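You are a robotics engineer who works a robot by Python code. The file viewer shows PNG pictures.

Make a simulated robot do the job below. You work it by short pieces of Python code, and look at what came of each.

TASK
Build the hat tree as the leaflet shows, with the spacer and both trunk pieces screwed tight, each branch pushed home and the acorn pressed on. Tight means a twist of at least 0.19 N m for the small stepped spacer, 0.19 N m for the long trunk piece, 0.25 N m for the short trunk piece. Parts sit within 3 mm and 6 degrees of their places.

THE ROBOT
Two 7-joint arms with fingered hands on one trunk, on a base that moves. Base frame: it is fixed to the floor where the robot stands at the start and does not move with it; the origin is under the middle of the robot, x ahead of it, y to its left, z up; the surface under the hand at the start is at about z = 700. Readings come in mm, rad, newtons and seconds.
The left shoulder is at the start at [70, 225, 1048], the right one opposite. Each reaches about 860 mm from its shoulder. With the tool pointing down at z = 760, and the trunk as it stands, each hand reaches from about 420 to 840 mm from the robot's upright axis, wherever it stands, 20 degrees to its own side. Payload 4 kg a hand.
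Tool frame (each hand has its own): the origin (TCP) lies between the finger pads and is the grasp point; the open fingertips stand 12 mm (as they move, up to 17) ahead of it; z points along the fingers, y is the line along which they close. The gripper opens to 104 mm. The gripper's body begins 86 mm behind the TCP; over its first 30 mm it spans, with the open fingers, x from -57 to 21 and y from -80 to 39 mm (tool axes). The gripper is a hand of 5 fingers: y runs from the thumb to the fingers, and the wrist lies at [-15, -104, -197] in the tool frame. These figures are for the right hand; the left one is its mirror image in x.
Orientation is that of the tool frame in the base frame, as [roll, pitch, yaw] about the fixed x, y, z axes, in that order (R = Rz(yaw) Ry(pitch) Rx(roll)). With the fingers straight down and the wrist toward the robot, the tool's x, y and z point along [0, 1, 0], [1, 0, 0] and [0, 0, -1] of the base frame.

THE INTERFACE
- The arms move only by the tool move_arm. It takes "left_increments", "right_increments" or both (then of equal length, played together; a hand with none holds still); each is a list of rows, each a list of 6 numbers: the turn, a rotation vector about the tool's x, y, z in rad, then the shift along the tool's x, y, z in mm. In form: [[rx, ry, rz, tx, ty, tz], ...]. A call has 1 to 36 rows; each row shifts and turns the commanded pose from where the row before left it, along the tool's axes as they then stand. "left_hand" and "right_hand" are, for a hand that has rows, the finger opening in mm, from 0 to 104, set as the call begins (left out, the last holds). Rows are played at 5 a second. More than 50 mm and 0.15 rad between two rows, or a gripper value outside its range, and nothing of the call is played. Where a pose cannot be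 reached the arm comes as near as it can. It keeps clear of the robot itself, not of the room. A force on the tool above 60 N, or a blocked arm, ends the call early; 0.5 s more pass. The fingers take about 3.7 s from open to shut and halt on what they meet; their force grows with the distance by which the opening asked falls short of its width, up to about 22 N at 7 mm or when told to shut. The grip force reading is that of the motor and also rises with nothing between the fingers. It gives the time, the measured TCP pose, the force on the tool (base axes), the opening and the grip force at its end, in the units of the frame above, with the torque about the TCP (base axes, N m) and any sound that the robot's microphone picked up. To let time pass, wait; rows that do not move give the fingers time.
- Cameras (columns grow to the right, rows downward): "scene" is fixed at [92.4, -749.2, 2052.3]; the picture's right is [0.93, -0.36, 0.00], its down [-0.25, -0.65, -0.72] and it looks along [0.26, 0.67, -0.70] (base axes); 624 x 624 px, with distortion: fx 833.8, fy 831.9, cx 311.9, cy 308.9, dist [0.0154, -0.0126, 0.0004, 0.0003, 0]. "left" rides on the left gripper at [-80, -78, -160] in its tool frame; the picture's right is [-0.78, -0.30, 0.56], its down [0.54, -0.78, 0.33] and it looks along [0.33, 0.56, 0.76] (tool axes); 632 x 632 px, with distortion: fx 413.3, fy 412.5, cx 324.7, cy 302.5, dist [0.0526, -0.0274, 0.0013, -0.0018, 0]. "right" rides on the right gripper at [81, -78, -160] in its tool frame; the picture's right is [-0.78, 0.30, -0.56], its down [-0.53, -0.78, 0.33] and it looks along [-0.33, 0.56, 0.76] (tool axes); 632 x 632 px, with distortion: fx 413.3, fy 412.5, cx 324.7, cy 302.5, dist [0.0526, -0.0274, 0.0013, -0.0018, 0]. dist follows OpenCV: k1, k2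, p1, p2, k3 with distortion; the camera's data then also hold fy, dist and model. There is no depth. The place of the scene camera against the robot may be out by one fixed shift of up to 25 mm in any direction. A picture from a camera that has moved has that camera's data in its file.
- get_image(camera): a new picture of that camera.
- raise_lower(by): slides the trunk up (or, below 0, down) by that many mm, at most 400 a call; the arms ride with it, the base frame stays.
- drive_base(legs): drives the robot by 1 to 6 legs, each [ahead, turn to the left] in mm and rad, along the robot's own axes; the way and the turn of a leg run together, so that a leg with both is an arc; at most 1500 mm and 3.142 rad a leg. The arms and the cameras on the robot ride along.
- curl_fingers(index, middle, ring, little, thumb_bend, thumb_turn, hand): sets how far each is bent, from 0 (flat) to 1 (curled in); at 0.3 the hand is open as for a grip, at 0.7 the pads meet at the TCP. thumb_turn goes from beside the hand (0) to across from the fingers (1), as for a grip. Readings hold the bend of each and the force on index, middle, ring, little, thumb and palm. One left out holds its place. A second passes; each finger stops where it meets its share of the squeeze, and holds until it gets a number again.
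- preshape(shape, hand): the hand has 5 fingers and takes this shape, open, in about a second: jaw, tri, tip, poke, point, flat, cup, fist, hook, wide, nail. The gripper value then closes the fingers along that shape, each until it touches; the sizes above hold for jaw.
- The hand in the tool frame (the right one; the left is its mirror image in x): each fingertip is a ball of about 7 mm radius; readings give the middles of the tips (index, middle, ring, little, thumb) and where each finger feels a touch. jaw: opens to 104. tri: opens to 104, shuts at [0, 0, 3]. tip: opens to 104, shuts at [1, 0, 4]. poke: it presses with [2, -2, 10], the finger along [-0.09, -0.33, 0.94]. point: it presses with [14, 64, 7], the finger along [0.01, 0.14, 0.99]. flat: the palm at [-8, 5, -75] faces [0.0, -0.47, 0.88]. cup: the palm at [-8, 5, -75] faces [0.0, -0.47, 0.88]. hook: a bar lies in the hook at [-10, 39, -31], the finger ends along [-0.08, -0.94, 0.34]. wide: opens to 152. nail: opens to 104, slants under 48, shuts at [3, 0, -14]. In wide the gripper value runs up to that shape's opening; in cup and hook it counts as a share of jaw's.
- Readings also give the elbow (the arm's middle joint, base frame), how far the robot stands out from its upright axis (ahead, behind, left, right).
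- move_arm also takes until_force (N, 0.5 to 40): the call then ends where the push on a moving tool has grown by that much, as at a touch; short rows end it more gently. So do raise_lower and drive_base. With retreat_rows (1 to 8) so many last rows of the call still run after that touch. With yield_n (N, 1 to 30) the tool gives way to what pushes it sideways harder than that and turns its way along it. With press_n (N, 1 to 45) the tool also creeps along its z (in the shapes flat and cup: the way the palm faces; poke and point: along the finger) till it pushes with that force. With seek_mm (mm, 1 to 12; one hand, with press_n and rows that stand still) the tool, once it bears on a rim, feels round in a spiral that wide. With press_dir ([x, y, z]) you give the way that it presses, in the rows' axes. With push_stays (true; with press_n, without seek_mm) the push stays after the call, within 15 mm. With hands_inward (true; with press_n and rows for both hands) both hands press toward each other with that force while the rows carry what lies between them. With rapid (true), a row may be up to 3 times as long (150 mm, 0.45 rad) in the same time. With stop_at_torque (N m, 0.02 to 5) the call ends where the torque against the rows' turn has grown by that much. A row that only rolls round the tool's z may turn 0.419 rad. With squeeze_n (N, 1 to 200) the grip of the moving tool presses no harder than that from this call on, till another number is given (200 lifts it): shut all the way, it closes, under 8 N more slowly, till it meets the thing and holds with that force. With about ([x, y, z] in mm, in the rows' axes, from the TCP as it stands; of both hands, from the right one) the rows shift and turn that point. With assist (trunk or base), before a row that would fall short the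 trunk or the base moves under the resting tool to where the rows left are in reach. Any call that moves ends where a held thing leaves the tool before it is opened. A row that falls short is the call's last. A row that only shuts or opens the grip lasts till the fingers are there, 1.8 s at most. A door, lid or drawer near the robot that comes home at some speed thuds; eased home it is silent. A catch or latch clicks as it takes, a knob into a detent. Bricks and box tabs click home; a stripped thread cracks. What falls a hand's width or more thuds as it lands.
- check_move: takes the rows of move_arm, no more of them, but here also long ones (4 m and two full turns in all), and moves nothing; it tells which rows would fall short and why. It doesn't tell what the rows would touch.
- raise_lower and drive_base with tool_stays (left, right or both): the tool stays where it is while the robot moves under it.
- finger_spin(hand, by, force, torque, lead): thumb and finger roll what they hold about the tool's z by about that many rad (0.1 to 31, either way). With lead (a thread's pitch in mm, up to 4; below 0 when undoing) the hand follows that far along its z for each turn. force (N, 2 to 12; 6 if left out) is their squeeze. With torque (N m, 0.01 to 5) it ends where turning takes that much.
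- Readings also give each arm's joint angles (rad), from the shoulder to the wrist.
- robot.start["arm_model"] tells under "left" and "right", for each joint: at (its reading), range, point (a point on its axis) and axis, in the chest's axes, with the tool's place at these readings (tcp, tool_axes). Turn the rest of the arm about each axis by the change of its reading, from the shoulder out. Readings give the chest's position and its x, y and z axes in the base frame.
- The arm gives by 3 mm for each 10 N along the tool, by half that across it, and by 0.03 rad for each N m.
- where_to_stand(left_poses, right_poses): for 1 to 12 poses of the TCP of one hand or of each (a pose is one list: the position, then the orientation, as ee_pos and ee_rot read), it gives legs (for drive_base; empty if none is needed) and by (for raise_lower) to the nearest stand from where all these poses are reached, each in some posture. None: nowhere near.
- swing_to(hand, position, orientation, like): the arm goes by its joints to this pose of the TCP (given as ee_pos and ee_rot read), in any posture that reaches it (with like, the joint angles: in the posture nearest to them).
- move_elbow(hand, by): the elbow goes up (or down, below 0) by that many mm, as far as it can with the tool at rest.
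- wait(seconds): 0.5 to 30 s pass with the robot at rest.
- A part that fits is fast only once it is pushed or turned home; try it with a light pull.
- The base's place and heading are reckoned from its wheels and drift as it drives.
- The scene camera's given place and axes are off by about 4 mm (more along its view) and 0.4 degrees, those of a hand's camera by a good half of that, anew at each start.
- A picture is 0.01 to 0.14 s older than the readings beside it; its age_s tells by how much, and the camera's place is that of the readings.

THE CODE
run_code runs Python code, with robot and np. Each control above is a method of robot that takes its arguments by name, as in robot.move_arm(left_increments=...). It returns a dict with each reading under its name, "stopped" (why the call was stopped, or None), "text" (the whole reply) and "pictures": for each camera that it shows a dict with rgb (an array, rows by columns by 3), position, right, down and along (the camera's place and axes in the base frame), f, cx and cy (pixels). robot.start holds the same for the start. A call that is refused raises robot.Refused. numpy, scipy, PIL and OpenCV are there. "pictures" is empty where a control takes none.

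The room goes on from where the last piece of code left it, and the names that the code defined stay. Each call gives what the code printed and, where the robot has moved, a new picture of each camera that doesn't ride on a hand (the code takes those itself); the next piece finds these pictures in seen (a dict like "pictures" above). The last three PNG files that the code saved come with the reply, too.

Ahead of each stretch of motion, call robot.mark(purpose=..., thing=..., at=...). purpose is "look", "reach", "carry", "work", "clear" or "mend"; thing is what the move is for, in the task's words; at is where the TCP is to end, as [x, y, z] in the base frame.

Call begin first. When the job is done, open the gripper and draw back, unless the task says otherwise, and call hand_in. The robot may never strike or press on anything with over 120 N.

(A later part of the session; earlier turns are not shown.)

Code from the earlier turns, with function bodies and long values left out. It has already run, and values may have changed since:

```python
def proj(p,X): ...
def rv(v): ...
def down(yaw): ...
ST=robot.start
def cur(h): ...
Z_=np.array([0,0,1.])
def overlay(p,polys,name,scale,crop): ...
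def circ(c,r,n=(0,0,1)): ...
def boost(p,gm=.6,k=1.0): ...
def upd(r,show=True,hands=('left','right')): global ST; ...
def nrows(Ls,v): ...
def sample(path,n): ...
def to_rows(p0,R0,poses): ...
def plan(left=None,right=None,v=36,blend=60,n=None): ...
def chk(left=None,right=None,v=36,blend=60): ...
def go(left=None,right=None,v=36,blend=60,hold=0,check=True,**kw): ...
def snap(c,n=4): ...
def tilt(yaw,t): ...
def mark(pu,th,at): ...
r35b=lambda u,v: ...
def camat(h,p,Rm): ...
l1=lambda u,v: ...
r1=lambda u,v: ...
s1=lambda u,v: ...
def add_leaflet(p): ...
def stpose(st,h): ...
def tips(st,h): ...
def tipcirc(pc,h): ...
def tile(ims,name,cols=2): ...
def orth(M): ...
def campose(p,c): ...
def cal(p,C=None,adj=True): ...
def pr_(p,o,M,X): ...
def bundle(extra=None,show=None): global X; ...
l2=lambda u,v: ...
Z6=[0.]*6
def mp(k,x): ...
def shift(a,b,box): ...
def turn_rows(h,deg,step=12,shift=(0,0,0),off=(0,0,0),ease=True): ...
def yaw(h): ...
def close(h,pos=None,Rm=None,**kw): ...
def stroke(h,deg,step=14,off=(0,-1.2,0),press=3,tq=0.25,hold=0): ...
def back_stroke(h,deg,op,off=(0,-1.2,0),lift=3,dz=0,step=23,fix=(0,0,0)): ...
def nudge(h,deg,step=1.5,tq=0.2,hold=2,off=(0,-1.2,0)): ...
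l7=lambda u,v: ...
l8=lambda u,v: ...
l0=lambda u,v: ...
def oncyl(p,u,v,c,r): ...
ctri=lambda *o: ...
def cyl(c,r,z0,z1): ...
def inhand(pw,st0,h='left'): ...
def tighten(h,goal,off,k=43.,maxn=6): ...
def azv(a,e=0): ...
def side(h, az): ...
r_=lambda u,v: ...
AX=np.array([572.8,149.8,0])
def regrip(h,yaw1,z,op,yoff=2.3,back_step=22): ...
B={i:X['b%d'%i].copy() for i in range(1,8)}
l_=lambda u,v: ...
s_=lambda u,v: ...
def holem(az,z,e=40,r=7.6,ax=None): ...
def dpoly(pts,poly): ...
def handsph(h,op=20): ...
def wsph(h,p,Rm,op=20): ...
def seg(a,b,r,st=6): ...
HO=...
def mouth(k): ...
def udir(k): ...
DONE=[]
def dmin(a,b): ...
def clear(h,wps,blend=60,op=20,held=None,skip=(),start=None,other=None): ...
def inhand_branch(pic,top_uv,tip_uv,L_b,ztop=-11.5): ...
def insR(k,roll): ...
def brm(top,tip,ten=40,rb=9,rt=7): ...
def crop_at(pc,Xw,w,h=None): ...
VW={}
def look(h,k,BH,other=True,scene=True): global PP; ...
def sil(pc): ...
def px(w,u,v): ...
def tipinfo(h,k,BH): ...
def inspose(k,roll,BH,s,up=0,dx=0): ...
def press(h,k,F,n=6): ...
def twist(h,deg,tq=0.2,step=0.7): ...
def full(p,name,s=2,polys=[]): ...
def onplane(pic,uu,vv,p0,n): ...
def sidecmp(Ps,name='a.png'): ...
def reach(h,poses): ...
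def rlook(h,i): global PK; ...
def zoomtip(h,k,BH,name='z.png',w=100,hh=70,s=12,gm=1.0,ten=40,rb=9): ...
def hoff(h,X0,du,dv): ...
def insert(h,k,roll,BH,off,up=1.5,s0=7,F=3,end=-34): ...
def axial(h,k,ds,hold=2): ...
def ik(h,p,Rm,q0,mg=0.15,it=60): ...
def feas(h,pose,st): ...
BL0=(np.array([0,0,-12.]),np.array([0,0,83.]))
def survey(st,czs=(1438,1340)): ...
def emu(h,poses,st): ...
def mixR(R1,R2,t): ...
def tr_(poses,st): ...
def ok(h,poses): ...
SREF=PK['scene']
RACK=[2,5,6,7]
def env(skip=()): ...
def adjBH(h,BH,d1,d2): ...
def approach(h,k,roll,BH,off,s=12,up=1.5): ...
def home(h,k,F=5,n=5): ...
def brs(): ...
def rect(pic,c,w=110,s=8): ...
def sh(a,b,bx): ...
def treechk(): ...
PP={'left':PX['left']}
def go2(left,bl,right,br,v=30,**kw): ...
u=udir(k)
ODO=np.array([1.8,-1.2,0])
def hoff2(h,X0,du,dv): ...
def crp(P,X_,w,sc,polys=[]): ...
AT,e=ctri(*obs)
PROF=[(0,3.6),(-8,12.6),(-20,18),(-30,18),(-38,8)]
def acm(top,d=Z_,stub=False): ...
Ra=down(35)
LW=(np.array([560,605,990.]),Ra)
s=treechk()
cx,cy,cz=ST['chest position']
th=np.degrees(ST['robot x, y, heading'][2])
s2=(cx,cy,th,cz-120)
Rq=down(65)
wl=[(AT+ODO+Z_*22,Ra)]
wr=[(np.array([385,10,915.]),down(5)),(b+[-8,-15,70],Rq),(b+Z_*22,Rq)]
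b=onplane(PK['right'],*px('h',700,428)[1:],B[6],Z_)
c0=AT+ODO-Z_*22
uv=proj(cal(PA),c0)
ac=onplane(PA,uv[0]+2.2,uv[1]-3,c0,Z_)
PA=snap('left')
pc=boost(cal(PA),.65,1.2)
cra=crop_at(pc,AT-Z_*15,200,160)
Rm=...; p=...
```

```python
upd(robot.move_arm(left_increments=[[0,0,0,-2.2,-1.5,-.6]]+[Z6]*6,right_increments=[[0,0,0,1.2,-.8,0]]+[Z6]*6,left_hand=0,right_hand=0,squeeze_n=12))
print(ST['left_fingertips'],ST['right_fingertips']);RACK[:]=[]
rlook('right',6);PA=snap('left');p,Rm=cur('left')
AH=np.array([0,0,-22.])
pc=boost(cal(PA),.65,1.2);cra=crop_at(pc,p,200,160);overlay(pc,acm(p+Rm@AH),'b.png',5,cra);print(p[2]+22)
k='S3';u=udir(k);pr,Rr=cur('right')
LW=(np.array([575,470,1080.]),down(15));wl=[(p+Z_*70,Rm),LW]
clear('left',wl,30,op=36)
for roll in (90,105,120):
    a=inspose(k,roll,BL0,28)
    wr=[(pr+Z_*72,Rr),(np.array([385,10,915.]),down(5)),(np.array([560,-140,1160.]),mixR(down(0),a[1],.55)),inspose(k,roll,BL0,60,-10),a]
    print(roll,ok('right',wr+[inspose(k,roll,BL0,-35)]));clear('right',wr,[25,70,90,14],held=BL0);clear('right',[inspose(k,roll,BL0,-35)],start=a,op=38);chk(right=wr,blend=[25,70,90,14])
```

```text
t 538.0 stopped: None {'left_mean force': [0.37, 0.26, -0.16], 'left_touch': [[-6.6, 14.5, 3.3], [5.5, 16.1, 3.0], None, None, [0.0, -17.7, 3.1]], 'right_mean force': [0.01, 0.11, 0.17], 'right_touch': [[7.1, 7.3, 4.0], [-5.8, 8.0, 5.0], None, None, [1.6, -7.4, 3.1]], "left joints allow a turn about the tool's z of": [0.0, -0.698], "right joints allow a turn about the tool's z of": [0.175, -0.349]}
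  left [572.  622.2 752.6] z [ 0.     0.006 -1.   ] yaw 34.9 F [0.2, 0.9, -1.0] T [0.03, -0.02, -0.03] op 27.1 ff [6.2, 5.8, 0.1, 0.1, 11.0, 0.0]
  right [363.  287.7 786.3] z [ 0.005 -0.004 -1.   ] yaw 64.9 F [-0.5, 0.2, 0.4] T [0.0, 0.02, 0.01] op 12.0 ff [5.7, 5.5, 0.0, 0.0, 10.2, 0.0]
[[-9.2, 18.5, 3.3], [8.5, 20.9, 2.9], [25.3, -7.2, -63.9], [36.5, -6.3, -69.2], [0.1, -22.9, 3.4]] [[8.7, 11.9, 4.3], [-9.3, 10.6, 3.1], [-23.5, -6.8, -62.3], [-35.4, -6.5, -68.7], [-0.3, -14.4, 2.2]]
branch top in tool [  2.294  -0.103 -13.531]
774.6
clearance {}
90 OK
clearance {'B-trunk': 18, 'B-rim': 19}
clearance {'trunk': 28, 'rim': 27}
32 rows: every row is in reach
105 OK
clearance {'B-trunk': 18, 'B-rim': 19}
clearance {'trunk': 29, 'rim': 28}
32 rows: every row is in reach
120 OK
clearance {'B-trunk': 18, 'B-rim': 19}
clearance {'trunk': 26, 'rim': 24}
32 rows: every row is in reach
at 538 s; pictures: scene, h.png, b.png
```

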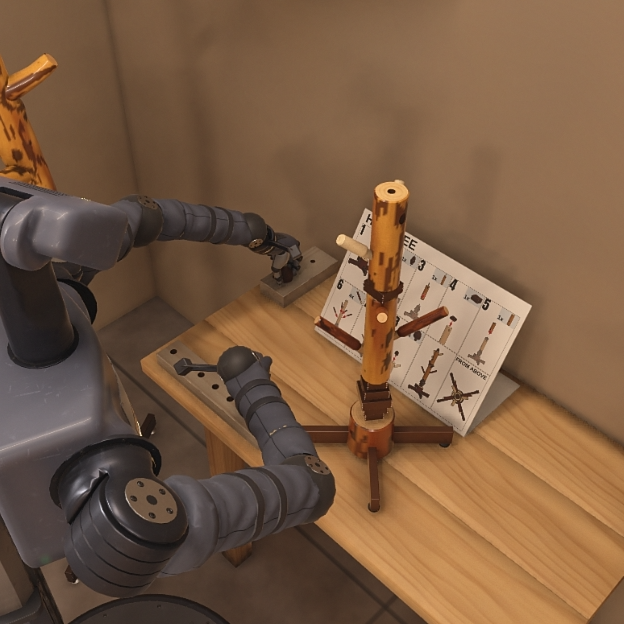

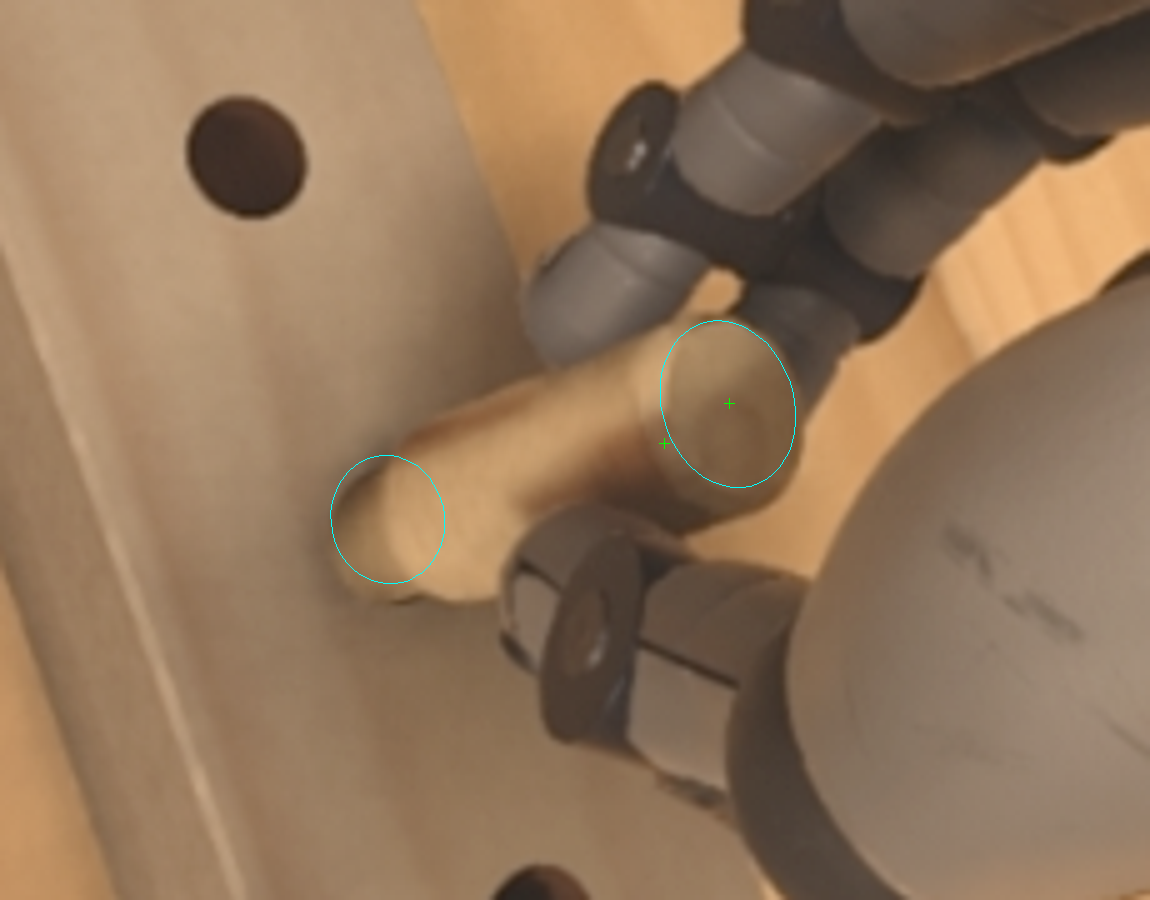

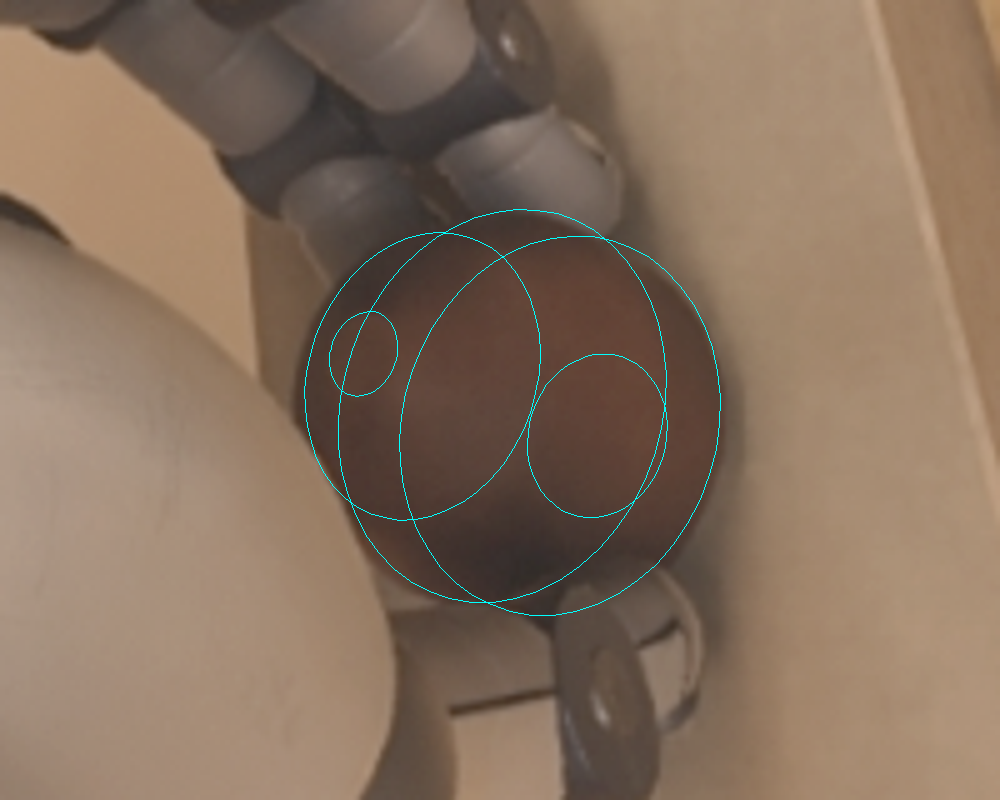

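```python
roll=105;BH=(np.array([1.8,-.3,-13.5]),np.array([-.5,-1.3,81.5]));a=inspose(k,roll,BH,28)
LW=(np.array([605,480,1090.]),down(12));wl=[(p+Z_*70,Rm),LW];clear('left',wl,30,op=36)
wr=[(pr+Z_*72,Rr),(np.array([385,10,915.]),down(5)),(np.array([560,-140,1160.]),mixR(down(0),a[1],.55)),inspose(k,roll,BH,60,-10),(a[0]+ODO,a[1])]
mark('carry','light branch',inspose(k,roll,BH,-30)[0])
go2(wl,30,wr,[25,70,90,14],v=33)
print(ST['left_elbow'],ST['right_elbow'],ST['right_joint angles'])
look('right',k,BH,False,True);zoomtip('right',k,BH);s=treechk()
```

```text
clearance {}
34 every row is in reach
t 545.4 stopped: None {'left_touch': [[-6.6, 15.5, 4.1], [6.5, 15.7, 3.5], None, None, [0.0, -17.5, 2.6]], 'right_touch': [[5.2, 8.5, 4.2], [-4.9, 8.0, 5.2], None, None, [0.2, -8.6, 3.1]], "left joints allow a turn about the tool's z of": [1.396, -2.094], "right joints allow a turn about the tool's z of": [1.222, -0.873]}
  left [ 607.1  481.2 1091.2] z [-0.002 -0.003 -1.   ] yaw 12.4 F [0.3, 0.0, -0.5] T [-0.01, -0.01, -0.01] op 26.3 ff [6.8, 5.4, 0.0, 0.0, 11.5, 0.1]
  right [ 611.6   45.8 1343.4] z [-0.239  0.736 -0.634] yaw 9.0 F [-0.2, 0.9, -0.3] T [0.0, 0.03, -0.02] op 12.0 ff [7.3, 7.5, 0.0, 0.0, 10.8, 0.1]
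[197.2, 523.8, 1255.2] [395.5, -321.2, 1296.7] [1.703, 0.415, -1.012, 1.299, -1.55, 1.292, -1.941]
tip s=27.5 lateral [-2.328 -1.654] dir [-0.002 -0.   ]
top [0.14 0.03] short [0.14 0.03] H4end [-0.1  -0.02] H1 [0.11 0.02] foot hidden [ 0.04 -0.03]
at 545 s; pictures: scene, h.png, o.png, z.png
```

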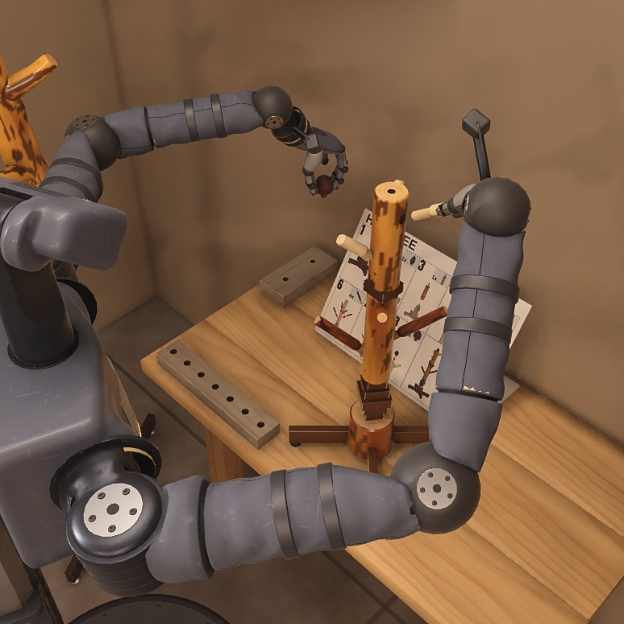

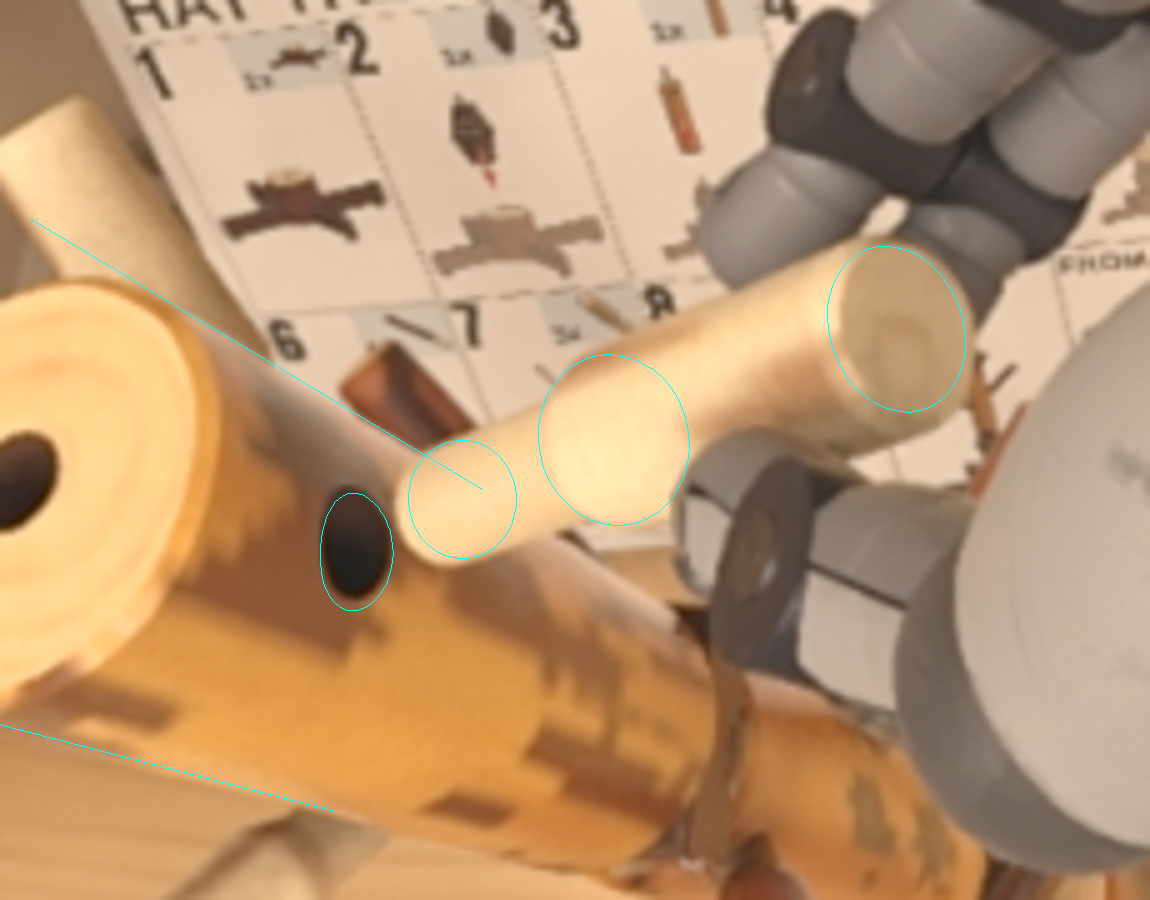

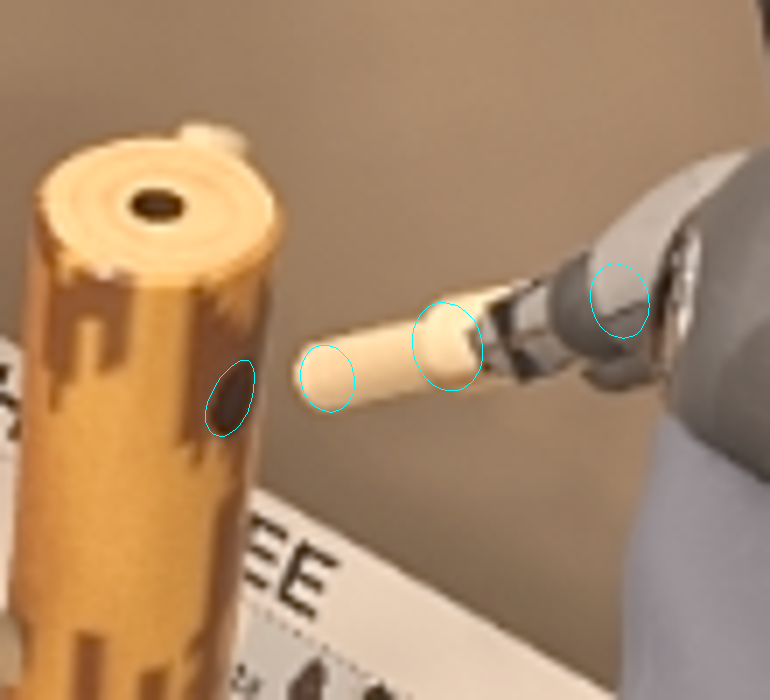

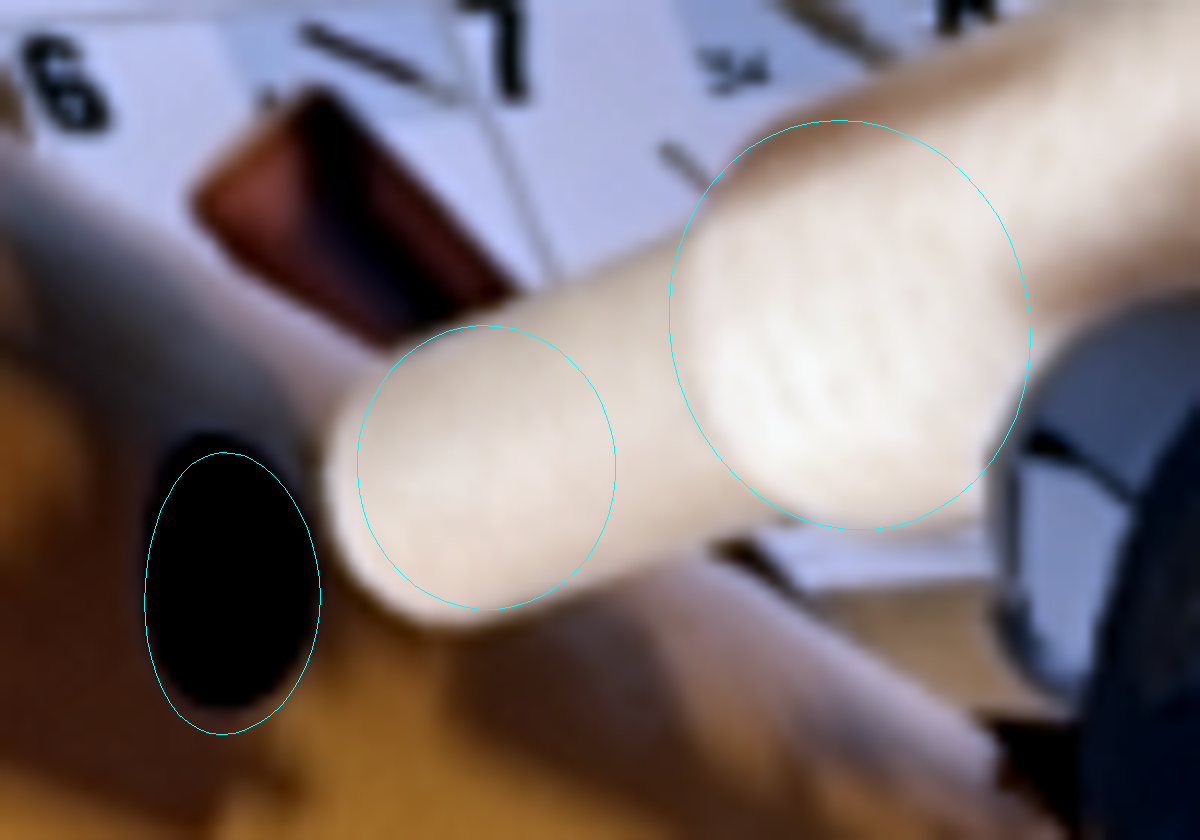

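```python
BH=adjBH('right',BH,(1,0),(-2.75,1.65));print(BH)
mt=mouth(k)+hoff2('right',mouth(k),-.25,-1.75);HO[k][0]=290.8;u=udir(k);off=mt-mouth(k);print(off,insR(k,0).T@off)
approach('right',k,roll,BH,off,11,1.0)
look('right',k,BH,False,True);zoomtip('right',k,BH)
```

```text
(array([  1.324,  -0.038, -13.5  ]), array([ 0.693, -2.963, 81.486]))
[ 0.26  -0.006  0.875] [-0.241  0.602 -0.643]
5 rows: every row is in reach
t 546.7 stopped: None {'left_touch': [[-6.7, 15.8, 4.2], [6.1, 15.7, 4.2], None, None, [0.3, -18.6, 2.9]], 'right_touch': [[4.8, 7.1, 4.6], [-5.2, 7.7, 4.4], None, None, [-0.2, -8.4, 2.8]], "right joints allow a turn about the tool's z of": [1.222, -0.873]}
  right [ 608.3   59.9 1336.4] z [-0.248  0.722 -0.646] yaw 10.0 F [0.0, -0.1, 0.0] T [-0.01, 0.0, -0.05] op 10.9 ff [6.6, 7.0, 0.1, 0.0, 9.5, 0.0]
tip s=12.1 lateral [-0.584  2.64 ] dir [0.007 0.006]
at 547 s; pictures: scene, h.png, o.png, z.png
```

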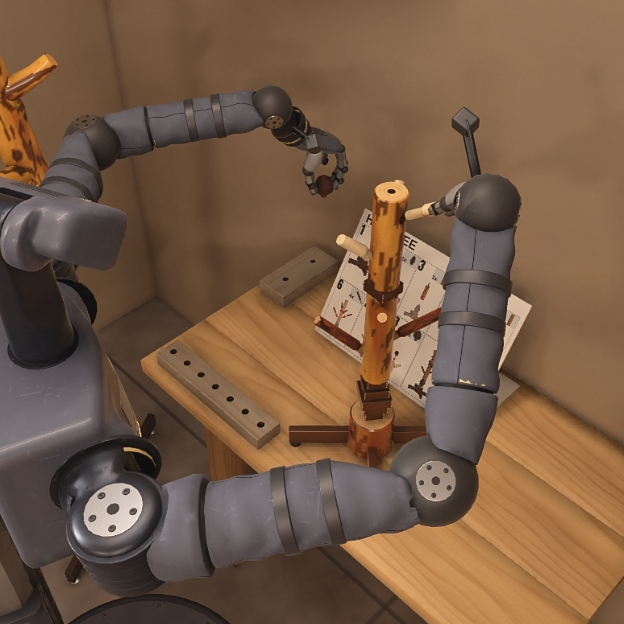

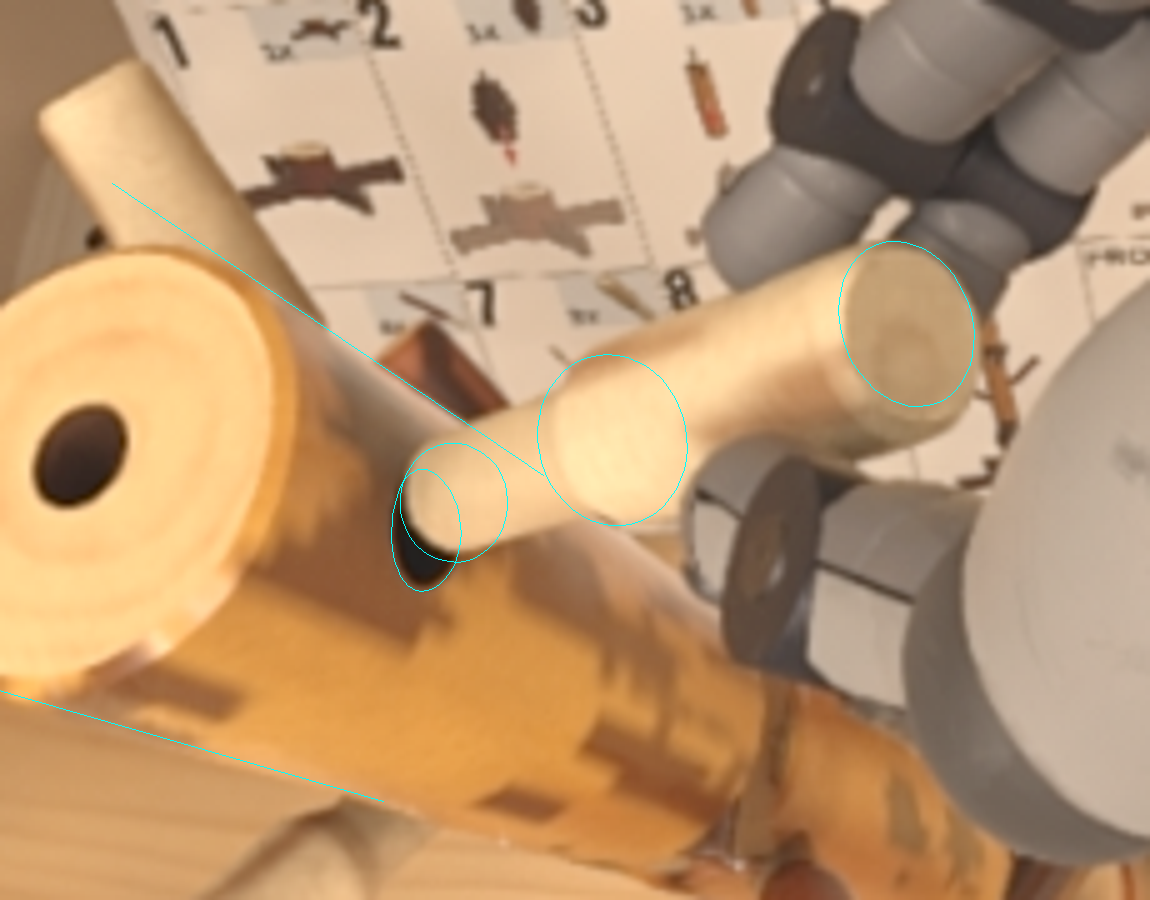

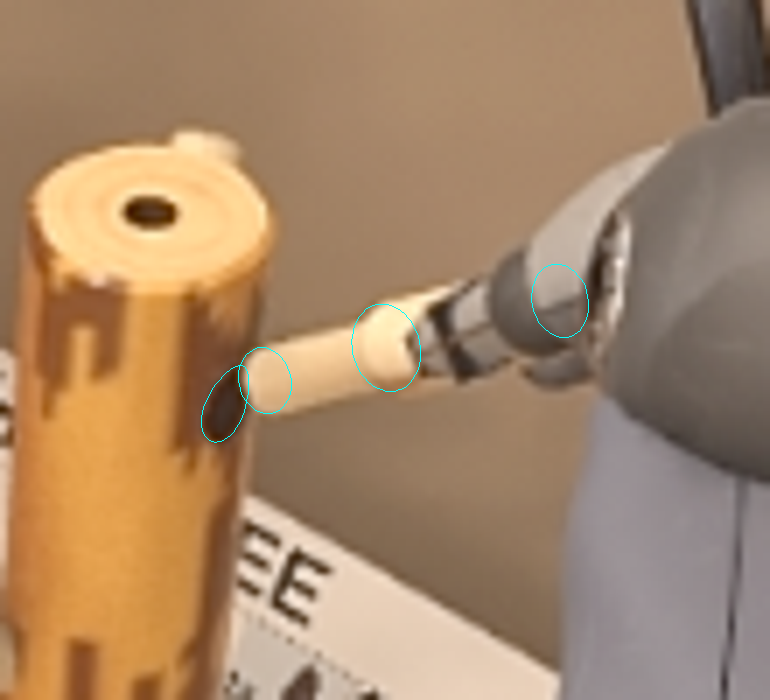

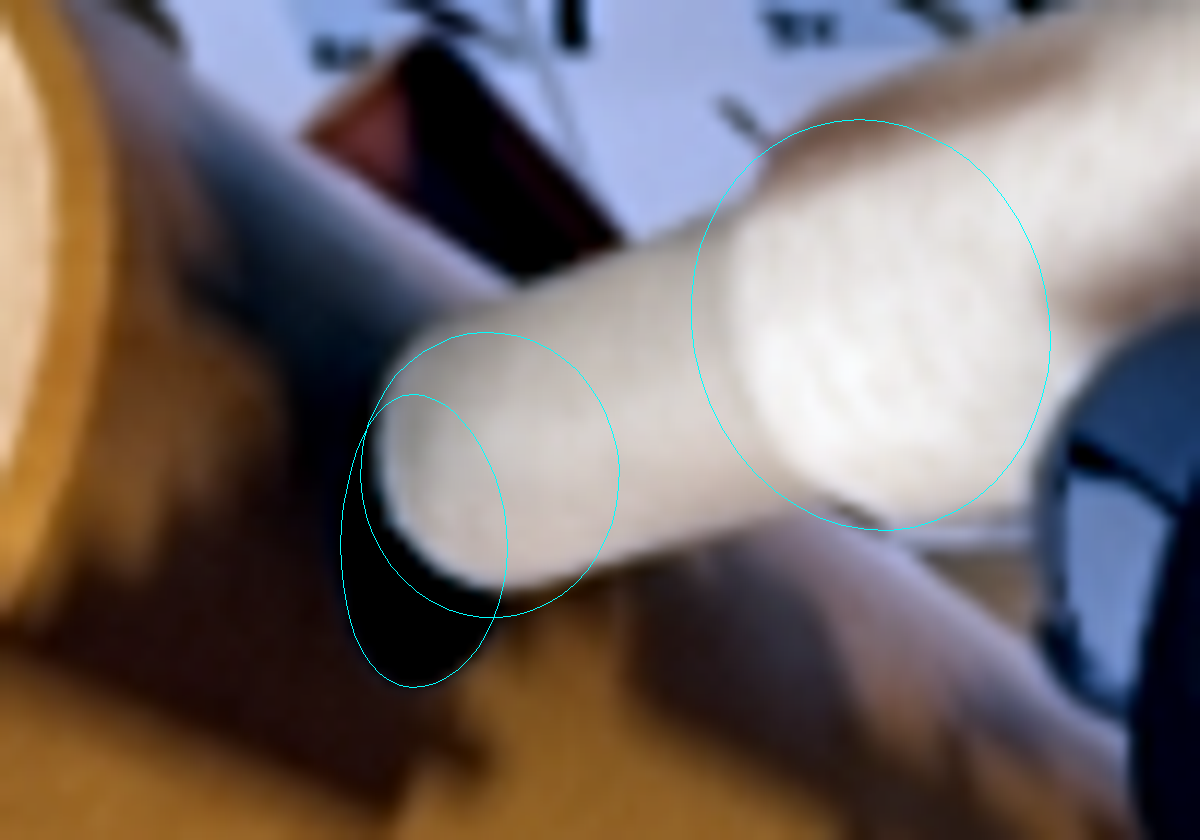

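```python
PTOP=PP['right'];TH=px('h',81,455)
BH=adjBH('right',BH,(0,0),(1.0,-1.9));print(BH)
off=hoff2('right',mouth(k),.15,-.65);print(off,insR(k,0).T@off)
mark('work','light branch',inspose(k,roll,BH,-30)[0])
insert('right',k,roll,BH,off,up=.8,s0=8,F=2.8,end=-32.5)
look('right',k,BH,False,True);s=treechk()
```

```text
(array([  1.324,  -0.038, -13.5  ]), array([ 0.589, -1.662, 81.516]))
[ 0.368 -0.186  0.531] [-0.278  0.206 -0.576]
16 rows: every row is in reach
t 550.1 stopped: None {'left_touch': [[-6.7, 15.1, 3.9], [5.0, 15.7, 4.5], None, None, [0.3, -17.6, 3.2]], 'right_touch': [[6.6, 8.4, 4.2], [-4.5, 8.8, 4.1], None, None, [-0.2, -8.9, 2.7]], "right joints allow a turn about the tool's z of": [1.396, -0.873]}
  right [ 596.6   86.8 1308. ] z [-0.25   0.717 -0.651] yaw 9.9 F [-0.3, -0.9, 2.3] T [-0.03, 0.06, 0.02] op 11.6 ff [6.6, 6.3, 0.0, 0.0, 10.2, 0.1]
tip s=-28.7 lateral [-0.122 -0.955] F(x,y,axial) [0.6   1.272 2.052]
tip s=-28.7 lateral [-0.122 -0.955] dir [-0.002 -0.005]
top [-0.14  0.03] short [-0.04  0.  ] H4end [-0.29 -0.15] H1 [0.06 0.06] foot hidden [ 0.06 -0.03]
at 550 s; pictures: scene, h.png, o.png
```

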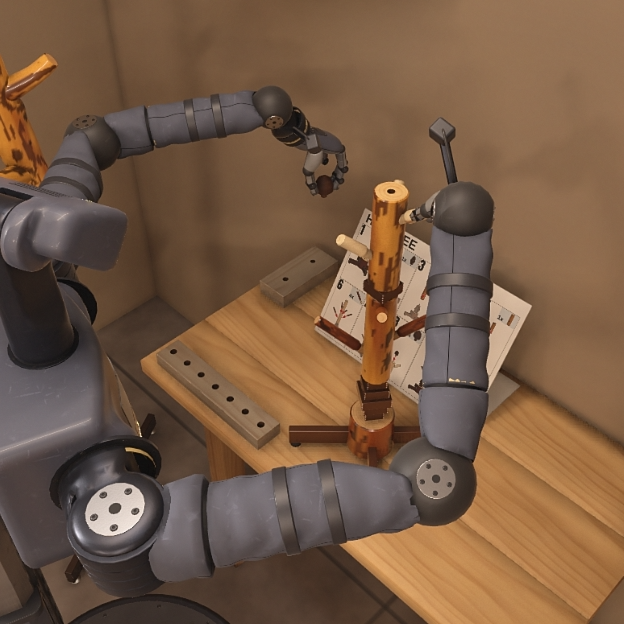

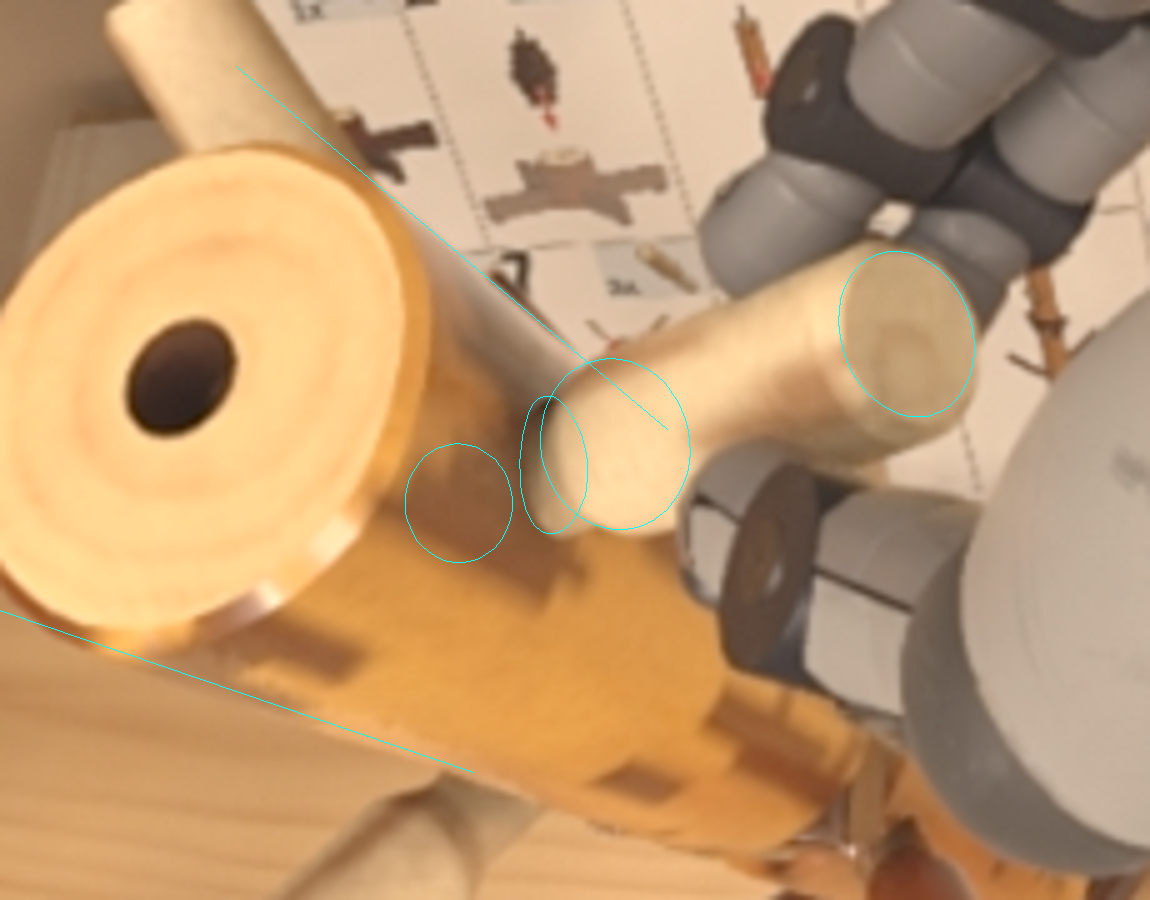

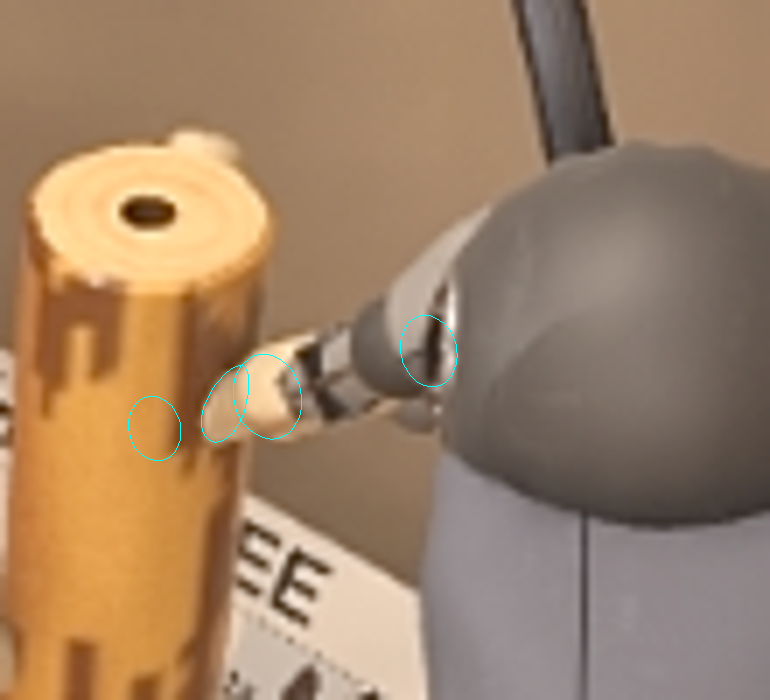

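```python
PTOP2=PP['right'];TH2=px('h',181,378);zoomtip('right',k,BH);cr=VW['z'][2]
p,Rm=cur('right');dn=insR(k,0)@[.5,1.3,0]
upd(robot.move_arm(right_increments=to_rows(p,Rm,[(p+dn*t,Rm) for t in (.5,1)])+[Z6]*5,press_n=3.6,press_dir=[float(v) for v in -Rm.T@u]),hands=['right']);tipinfo('right',k,BH)
s=treechk();Sb=snap('right')
tile([overlay(boost(cal(P),.9,1.05),[],None,8,cr) for P in (PTOP2,Sb)],'a.png',2)
```

```text
t 551.9 stopped: None {'left_mean force': [0.07, -0.02, 0.05], 'left_touch': [[-6.7, 14.9, 4.2], [6.3, 15.8, 4.1], None, None, [0.6, -17.8, 3.2]], 'right_mean force': [1.26, -2.19, 2.2], 'right_touch': [[6.6, 7.5, 4.5], [-4.6, 8.1, 6.2], None, None, [1.0, -9.0, 2.6]], "right joints allow a turn about the tool's z of": [1.396, -0.873]}
  right [ 595.9   87.8 1309.2] z [-0.25   0.717 -0.651] yaw 9.9 F [1.1, -3.3, 1.9] T [0.02, 0.01, 0.0] op 11.6 ff [7.5, 6.6, 0.0, 0.0, 10.5, 0.0]
tip s=-28.8 lateral [0.178 0.726] F(x,y,axial) [-0.4    0.053  3.326]
top [-0.24 -0.08] short [-0.14 -0.04] H4end [-0.34 -0.2 ] H1 [0.04 0.07] foot hidden [ 0.05 -0.03]
at 552 s; pictures: scene, z.png, a.png
```

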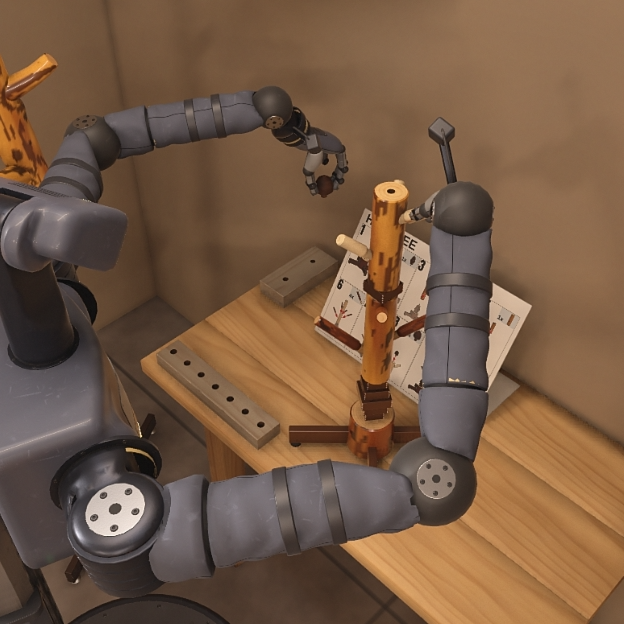

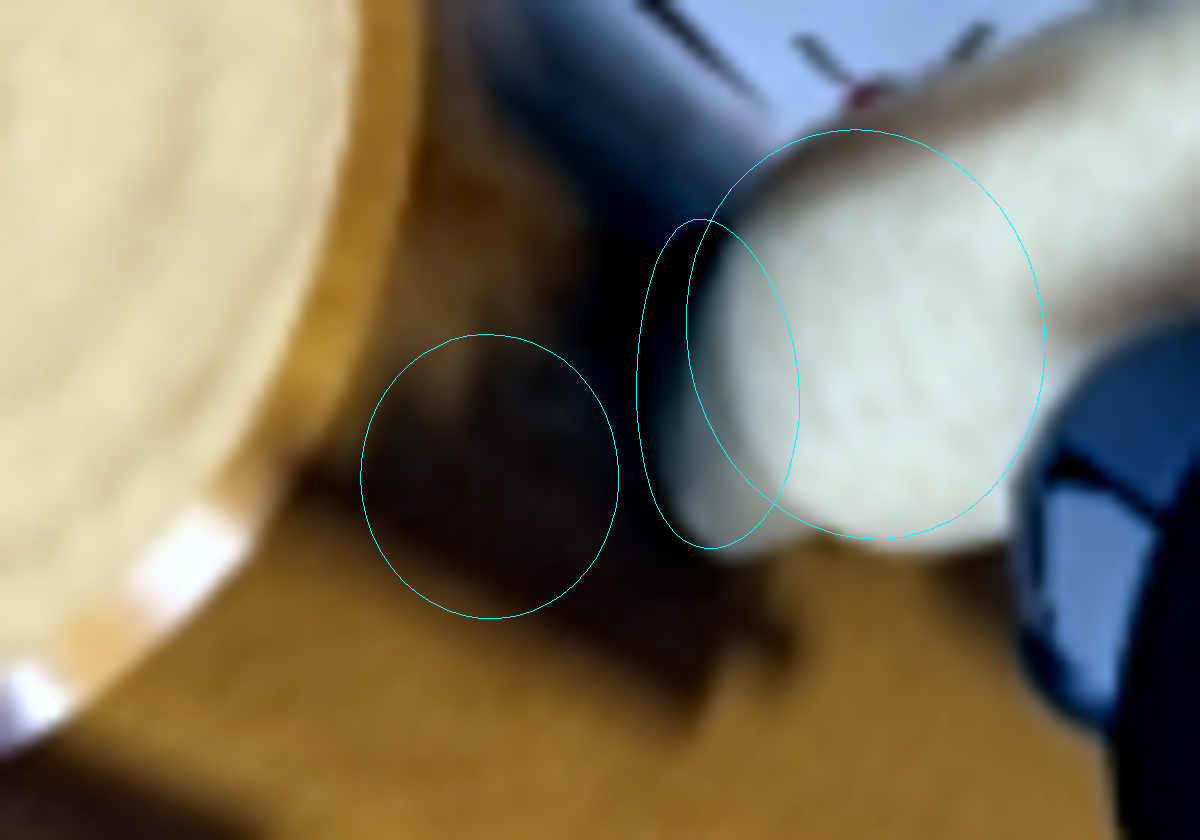

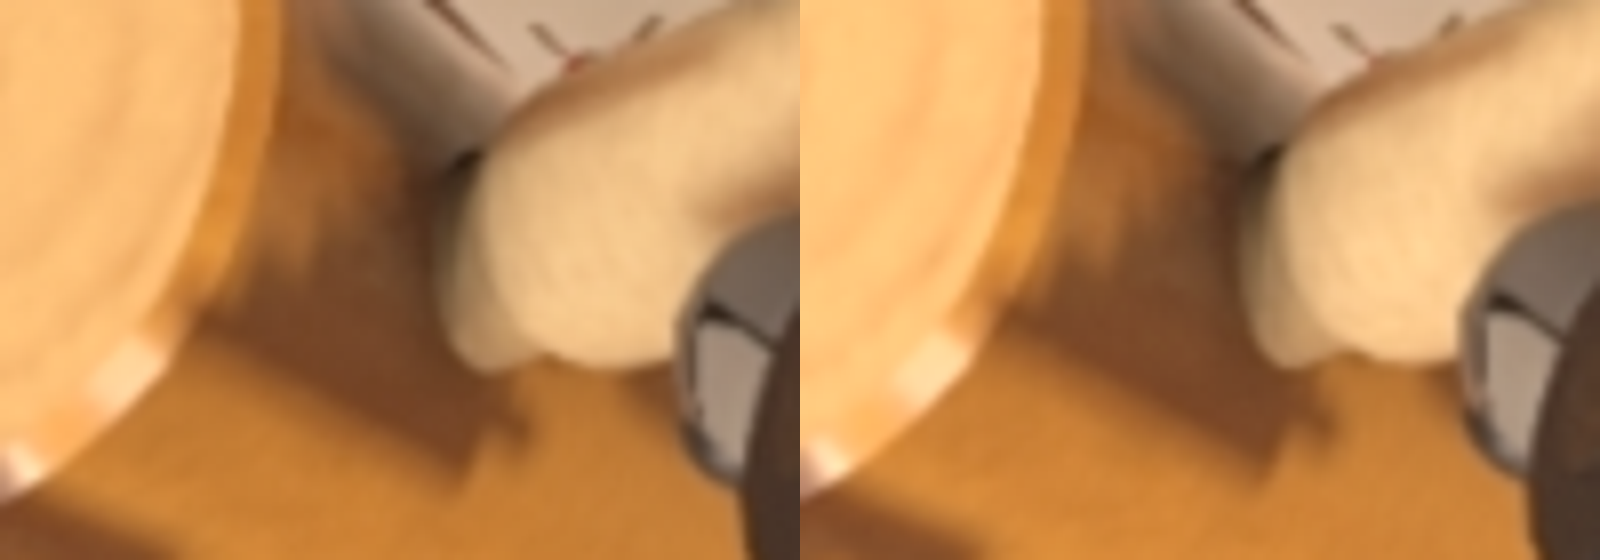

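```python
pr,Rr=cur('right')
Rw=rv(insR(k,0)[:,0]*np.radians(-42))@Rr;print(Rw[:,2])
RW=(np.array([630,-60,1300.]),Rw)
mark('clear','light branch',RW[0])
upd(robot.move_arm(right_increments=[Z6],right_hand=40),hands=['right']);DONE.append('S3');s=treechk()
print('top hole',ctri(TH,TH2,(SREF,391.0,190.8)),onplane(*TH,Z_*1310,Z_),onplane(*TH2,Z_*1310,Z_),onplane(SREF,391.0,190.8,Z_*1310,Z_))
pr,Rr=cur('right');wr=[(pr+u*52,Rr),RW]
clear('right',wr,22,op=40);chk(right=wr,blend=22);print('cam',RW[0]+Rw@[81,-78,-160],'top in tool',Rw.T@(AX+Z_*1320-RW[0]))
p,Rm=cur('left')
for yw in (-20,-40,-60):
    Rt=down(yw);wl=[(np.array([590,330,1340.]),mixR(Rm,Rt,.7)),(AX+Z_*1380+[0,20,0],Rt),(AX+Z_*1356,Rt)]
    print(yw,feas('left',(AX+Z_*1325,Rt),(0,-4,3.6,1247)));clear('left',wl,[70,14],op=36,other=RW);chk(left=wl+[(AX+Z_*1310,Rt)],blend=[70,14,5])
```

```text
[-0.335  0.942  0.024]
t 553.4 stopped: None {'left_mean force': [-0.11, -0.06, -0.22], 'left_touch': [[-6.8, 14.8, 4.0], [6.3, 16.2, 3.4], None, None, [0.3, -18.0, 3.5]], 'right_mean force': [0.69, -0.41, 0.87], "right joints allow a turn about the tool's z of": [1.396, -0.873]}
  right [ 595.3   89.6 1308. ] z [-0.252  0.715 -0.652] yaw 10.0 F [0.0, 0.2, -1.1] T [-0.01, -0.01, 0.01] op 40.5 ff [0.1, 0.0, 0.0, 0.1, 0.1, 0.0]
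top [ 0.14 -0.  ] short [0.13 0.06] H4end [-0.11 -0.03] H1 [0.09 0.  ] foot hidden [ 0.05 -0.03]
top hole (array([ 572.1,  148.9, 1311.6]), [0.4, 0.6, 0.3]) [ 572.357  150.649 1310.   ] [ 572.093  149.345 1310.   ] [ 573.138  151.176 1310.   ]
clearance {'trunk': 32, 'rim': 30, 'S3': 11}
11 rows: every row is in reach
cam [ 633.568 -231.015 1394.795] top in tool [ 18.664  12.052 217.242]
-20 [ 2.     0.581 -1.339  1.447  1.57  -1.503  0.509]
clearance {'trunk': 30, 'rim': 36, 'S2': 70, 'S3': 45}
18 rows: every row is in reach
-40 [ 1.973  0.589 -1.322  1.35   1.762 -1.45   0.098]
clearance {'trunk': 30, 'rim': 36, 'S2': 69, 'S3': 41}
18 rows: every row is in reach
-60 [ 1.955  0.549 -1.317  1.194  1.96  -1.497 -0.322]
clearance {'trunk': 30, 'rim': 36, 'S2': 69, 'S3': 41}
18 rows: every row is in reach
at 553 s; pictures: scene
```

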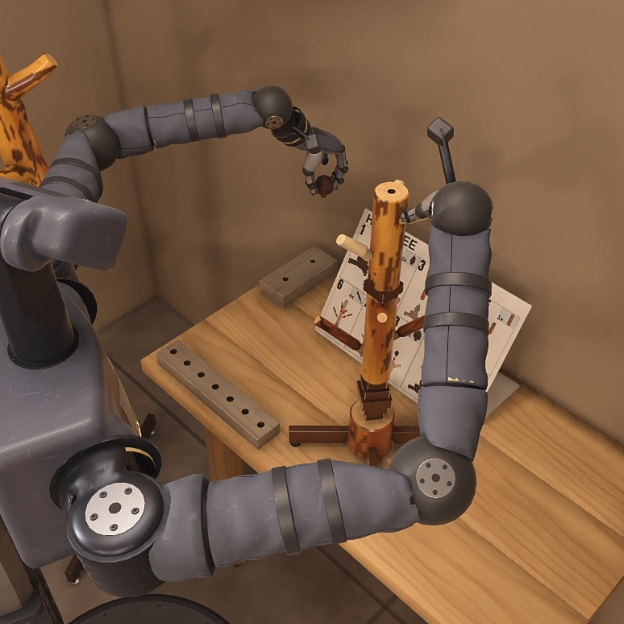

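```python
import inspect
print(cur('left'),cur('right'))
print(wr)
try: print(wl)
except Exception as e: print(e)
print(AH, ODO)
```

```text
(array([ 607. ,  481.4, 1091.1]), array([[-0.215,  0.977, -0.002],
       [ 0.977,  0.215, -0.003],
       [-0.002, -0.003, -1.   ]])) (array([ 595.3,   89.6, 1308. ]), array([[ 0.023,  0.967, -0.252],
       [ 0.678,  0.17 ,  0.715],
       [ 0.735, -0.187, -0.652]]))
[(array([ 609.341,   52.636, 1341.771]), array([[ 0.023,  0.967, -0.252],
       [ 0.678,  0.17 ,  0.715],
       [ 0.735, -0.187, -0.652]])), (array([ 630.,  -60., 1300.]), array([[ 0.255,  0.907, -0.335],
       [ 0.066,  0.33 ,  0.942],
       [ 0.965, -0.262,  0.024]]))]
[(array([ 590.,  330., 1340.]), array([[ 0.62 ,  0.785, -0.001],
       [ 0.785, -0.62 , -0.   ],
       [-0.001, -0.   , -1.   ]])), (array([ 572.8,  169.8, 1380. ]), array([[ 0.866,  0.5  ,  0.   ],
       [ 0.5  , -0.866,  0.   ],
       [ 0.   ,  0.   , -1.   ]])), (array([ 572.8,  149.8, 1356. ]), array([[ 0.866,  0.5  ,  0.   ],
       [ 0.5  , -0.866,  0.   ],
       [ 0.   ,  0.   , -1.   ]]))]
[  0.   0. -22.] [ 1.8 -1.2  0. ]
at 553 s; pictures: none, as the robot has not moved
```

```python
s=treechk(); full(s,'s.png',1.6)
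pl=snap('left'); full(pl,'l.png',1.4)
pr_=snap('right'); full(pr_,'r.png',1.4)
print(PROF)
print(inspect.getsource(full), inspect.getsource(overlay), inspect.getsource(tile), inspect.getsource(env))
```

```text
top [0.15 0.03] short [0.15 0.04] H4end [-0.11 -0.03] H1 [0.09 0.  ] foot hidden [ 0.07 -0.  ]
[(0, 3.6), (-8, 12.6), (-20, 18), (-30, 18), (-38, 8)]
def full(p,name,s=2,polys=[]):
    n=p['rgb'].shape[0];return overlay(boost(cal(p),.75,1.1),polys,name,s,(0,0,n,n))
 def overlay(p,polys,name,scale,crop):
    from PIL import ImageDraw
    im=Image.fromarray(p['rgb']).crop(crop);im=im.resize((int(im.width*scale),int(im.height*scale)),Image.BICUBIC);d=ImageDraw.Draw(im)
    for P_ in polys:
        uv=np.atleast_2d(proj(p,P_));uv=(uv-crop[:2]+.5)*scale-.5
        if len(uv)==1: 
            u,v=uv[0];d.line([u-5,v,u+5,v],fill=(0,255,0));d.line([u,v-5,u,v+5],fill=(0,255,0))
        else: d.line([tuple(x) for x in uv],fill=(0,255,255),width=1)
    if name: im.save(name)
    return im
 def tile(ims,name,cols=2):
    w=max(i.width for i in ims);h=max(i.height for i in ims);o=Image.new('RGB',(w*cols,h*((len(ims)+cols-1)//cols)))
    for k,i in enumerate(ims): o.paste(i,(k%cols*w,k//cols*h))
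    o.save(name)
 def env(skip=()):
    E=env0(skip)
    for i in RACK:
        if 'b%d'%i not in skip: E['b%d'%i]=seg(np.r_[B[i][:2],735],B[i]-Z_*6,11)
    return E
at 553 s; pictures: s.png, l.png, r.png
```

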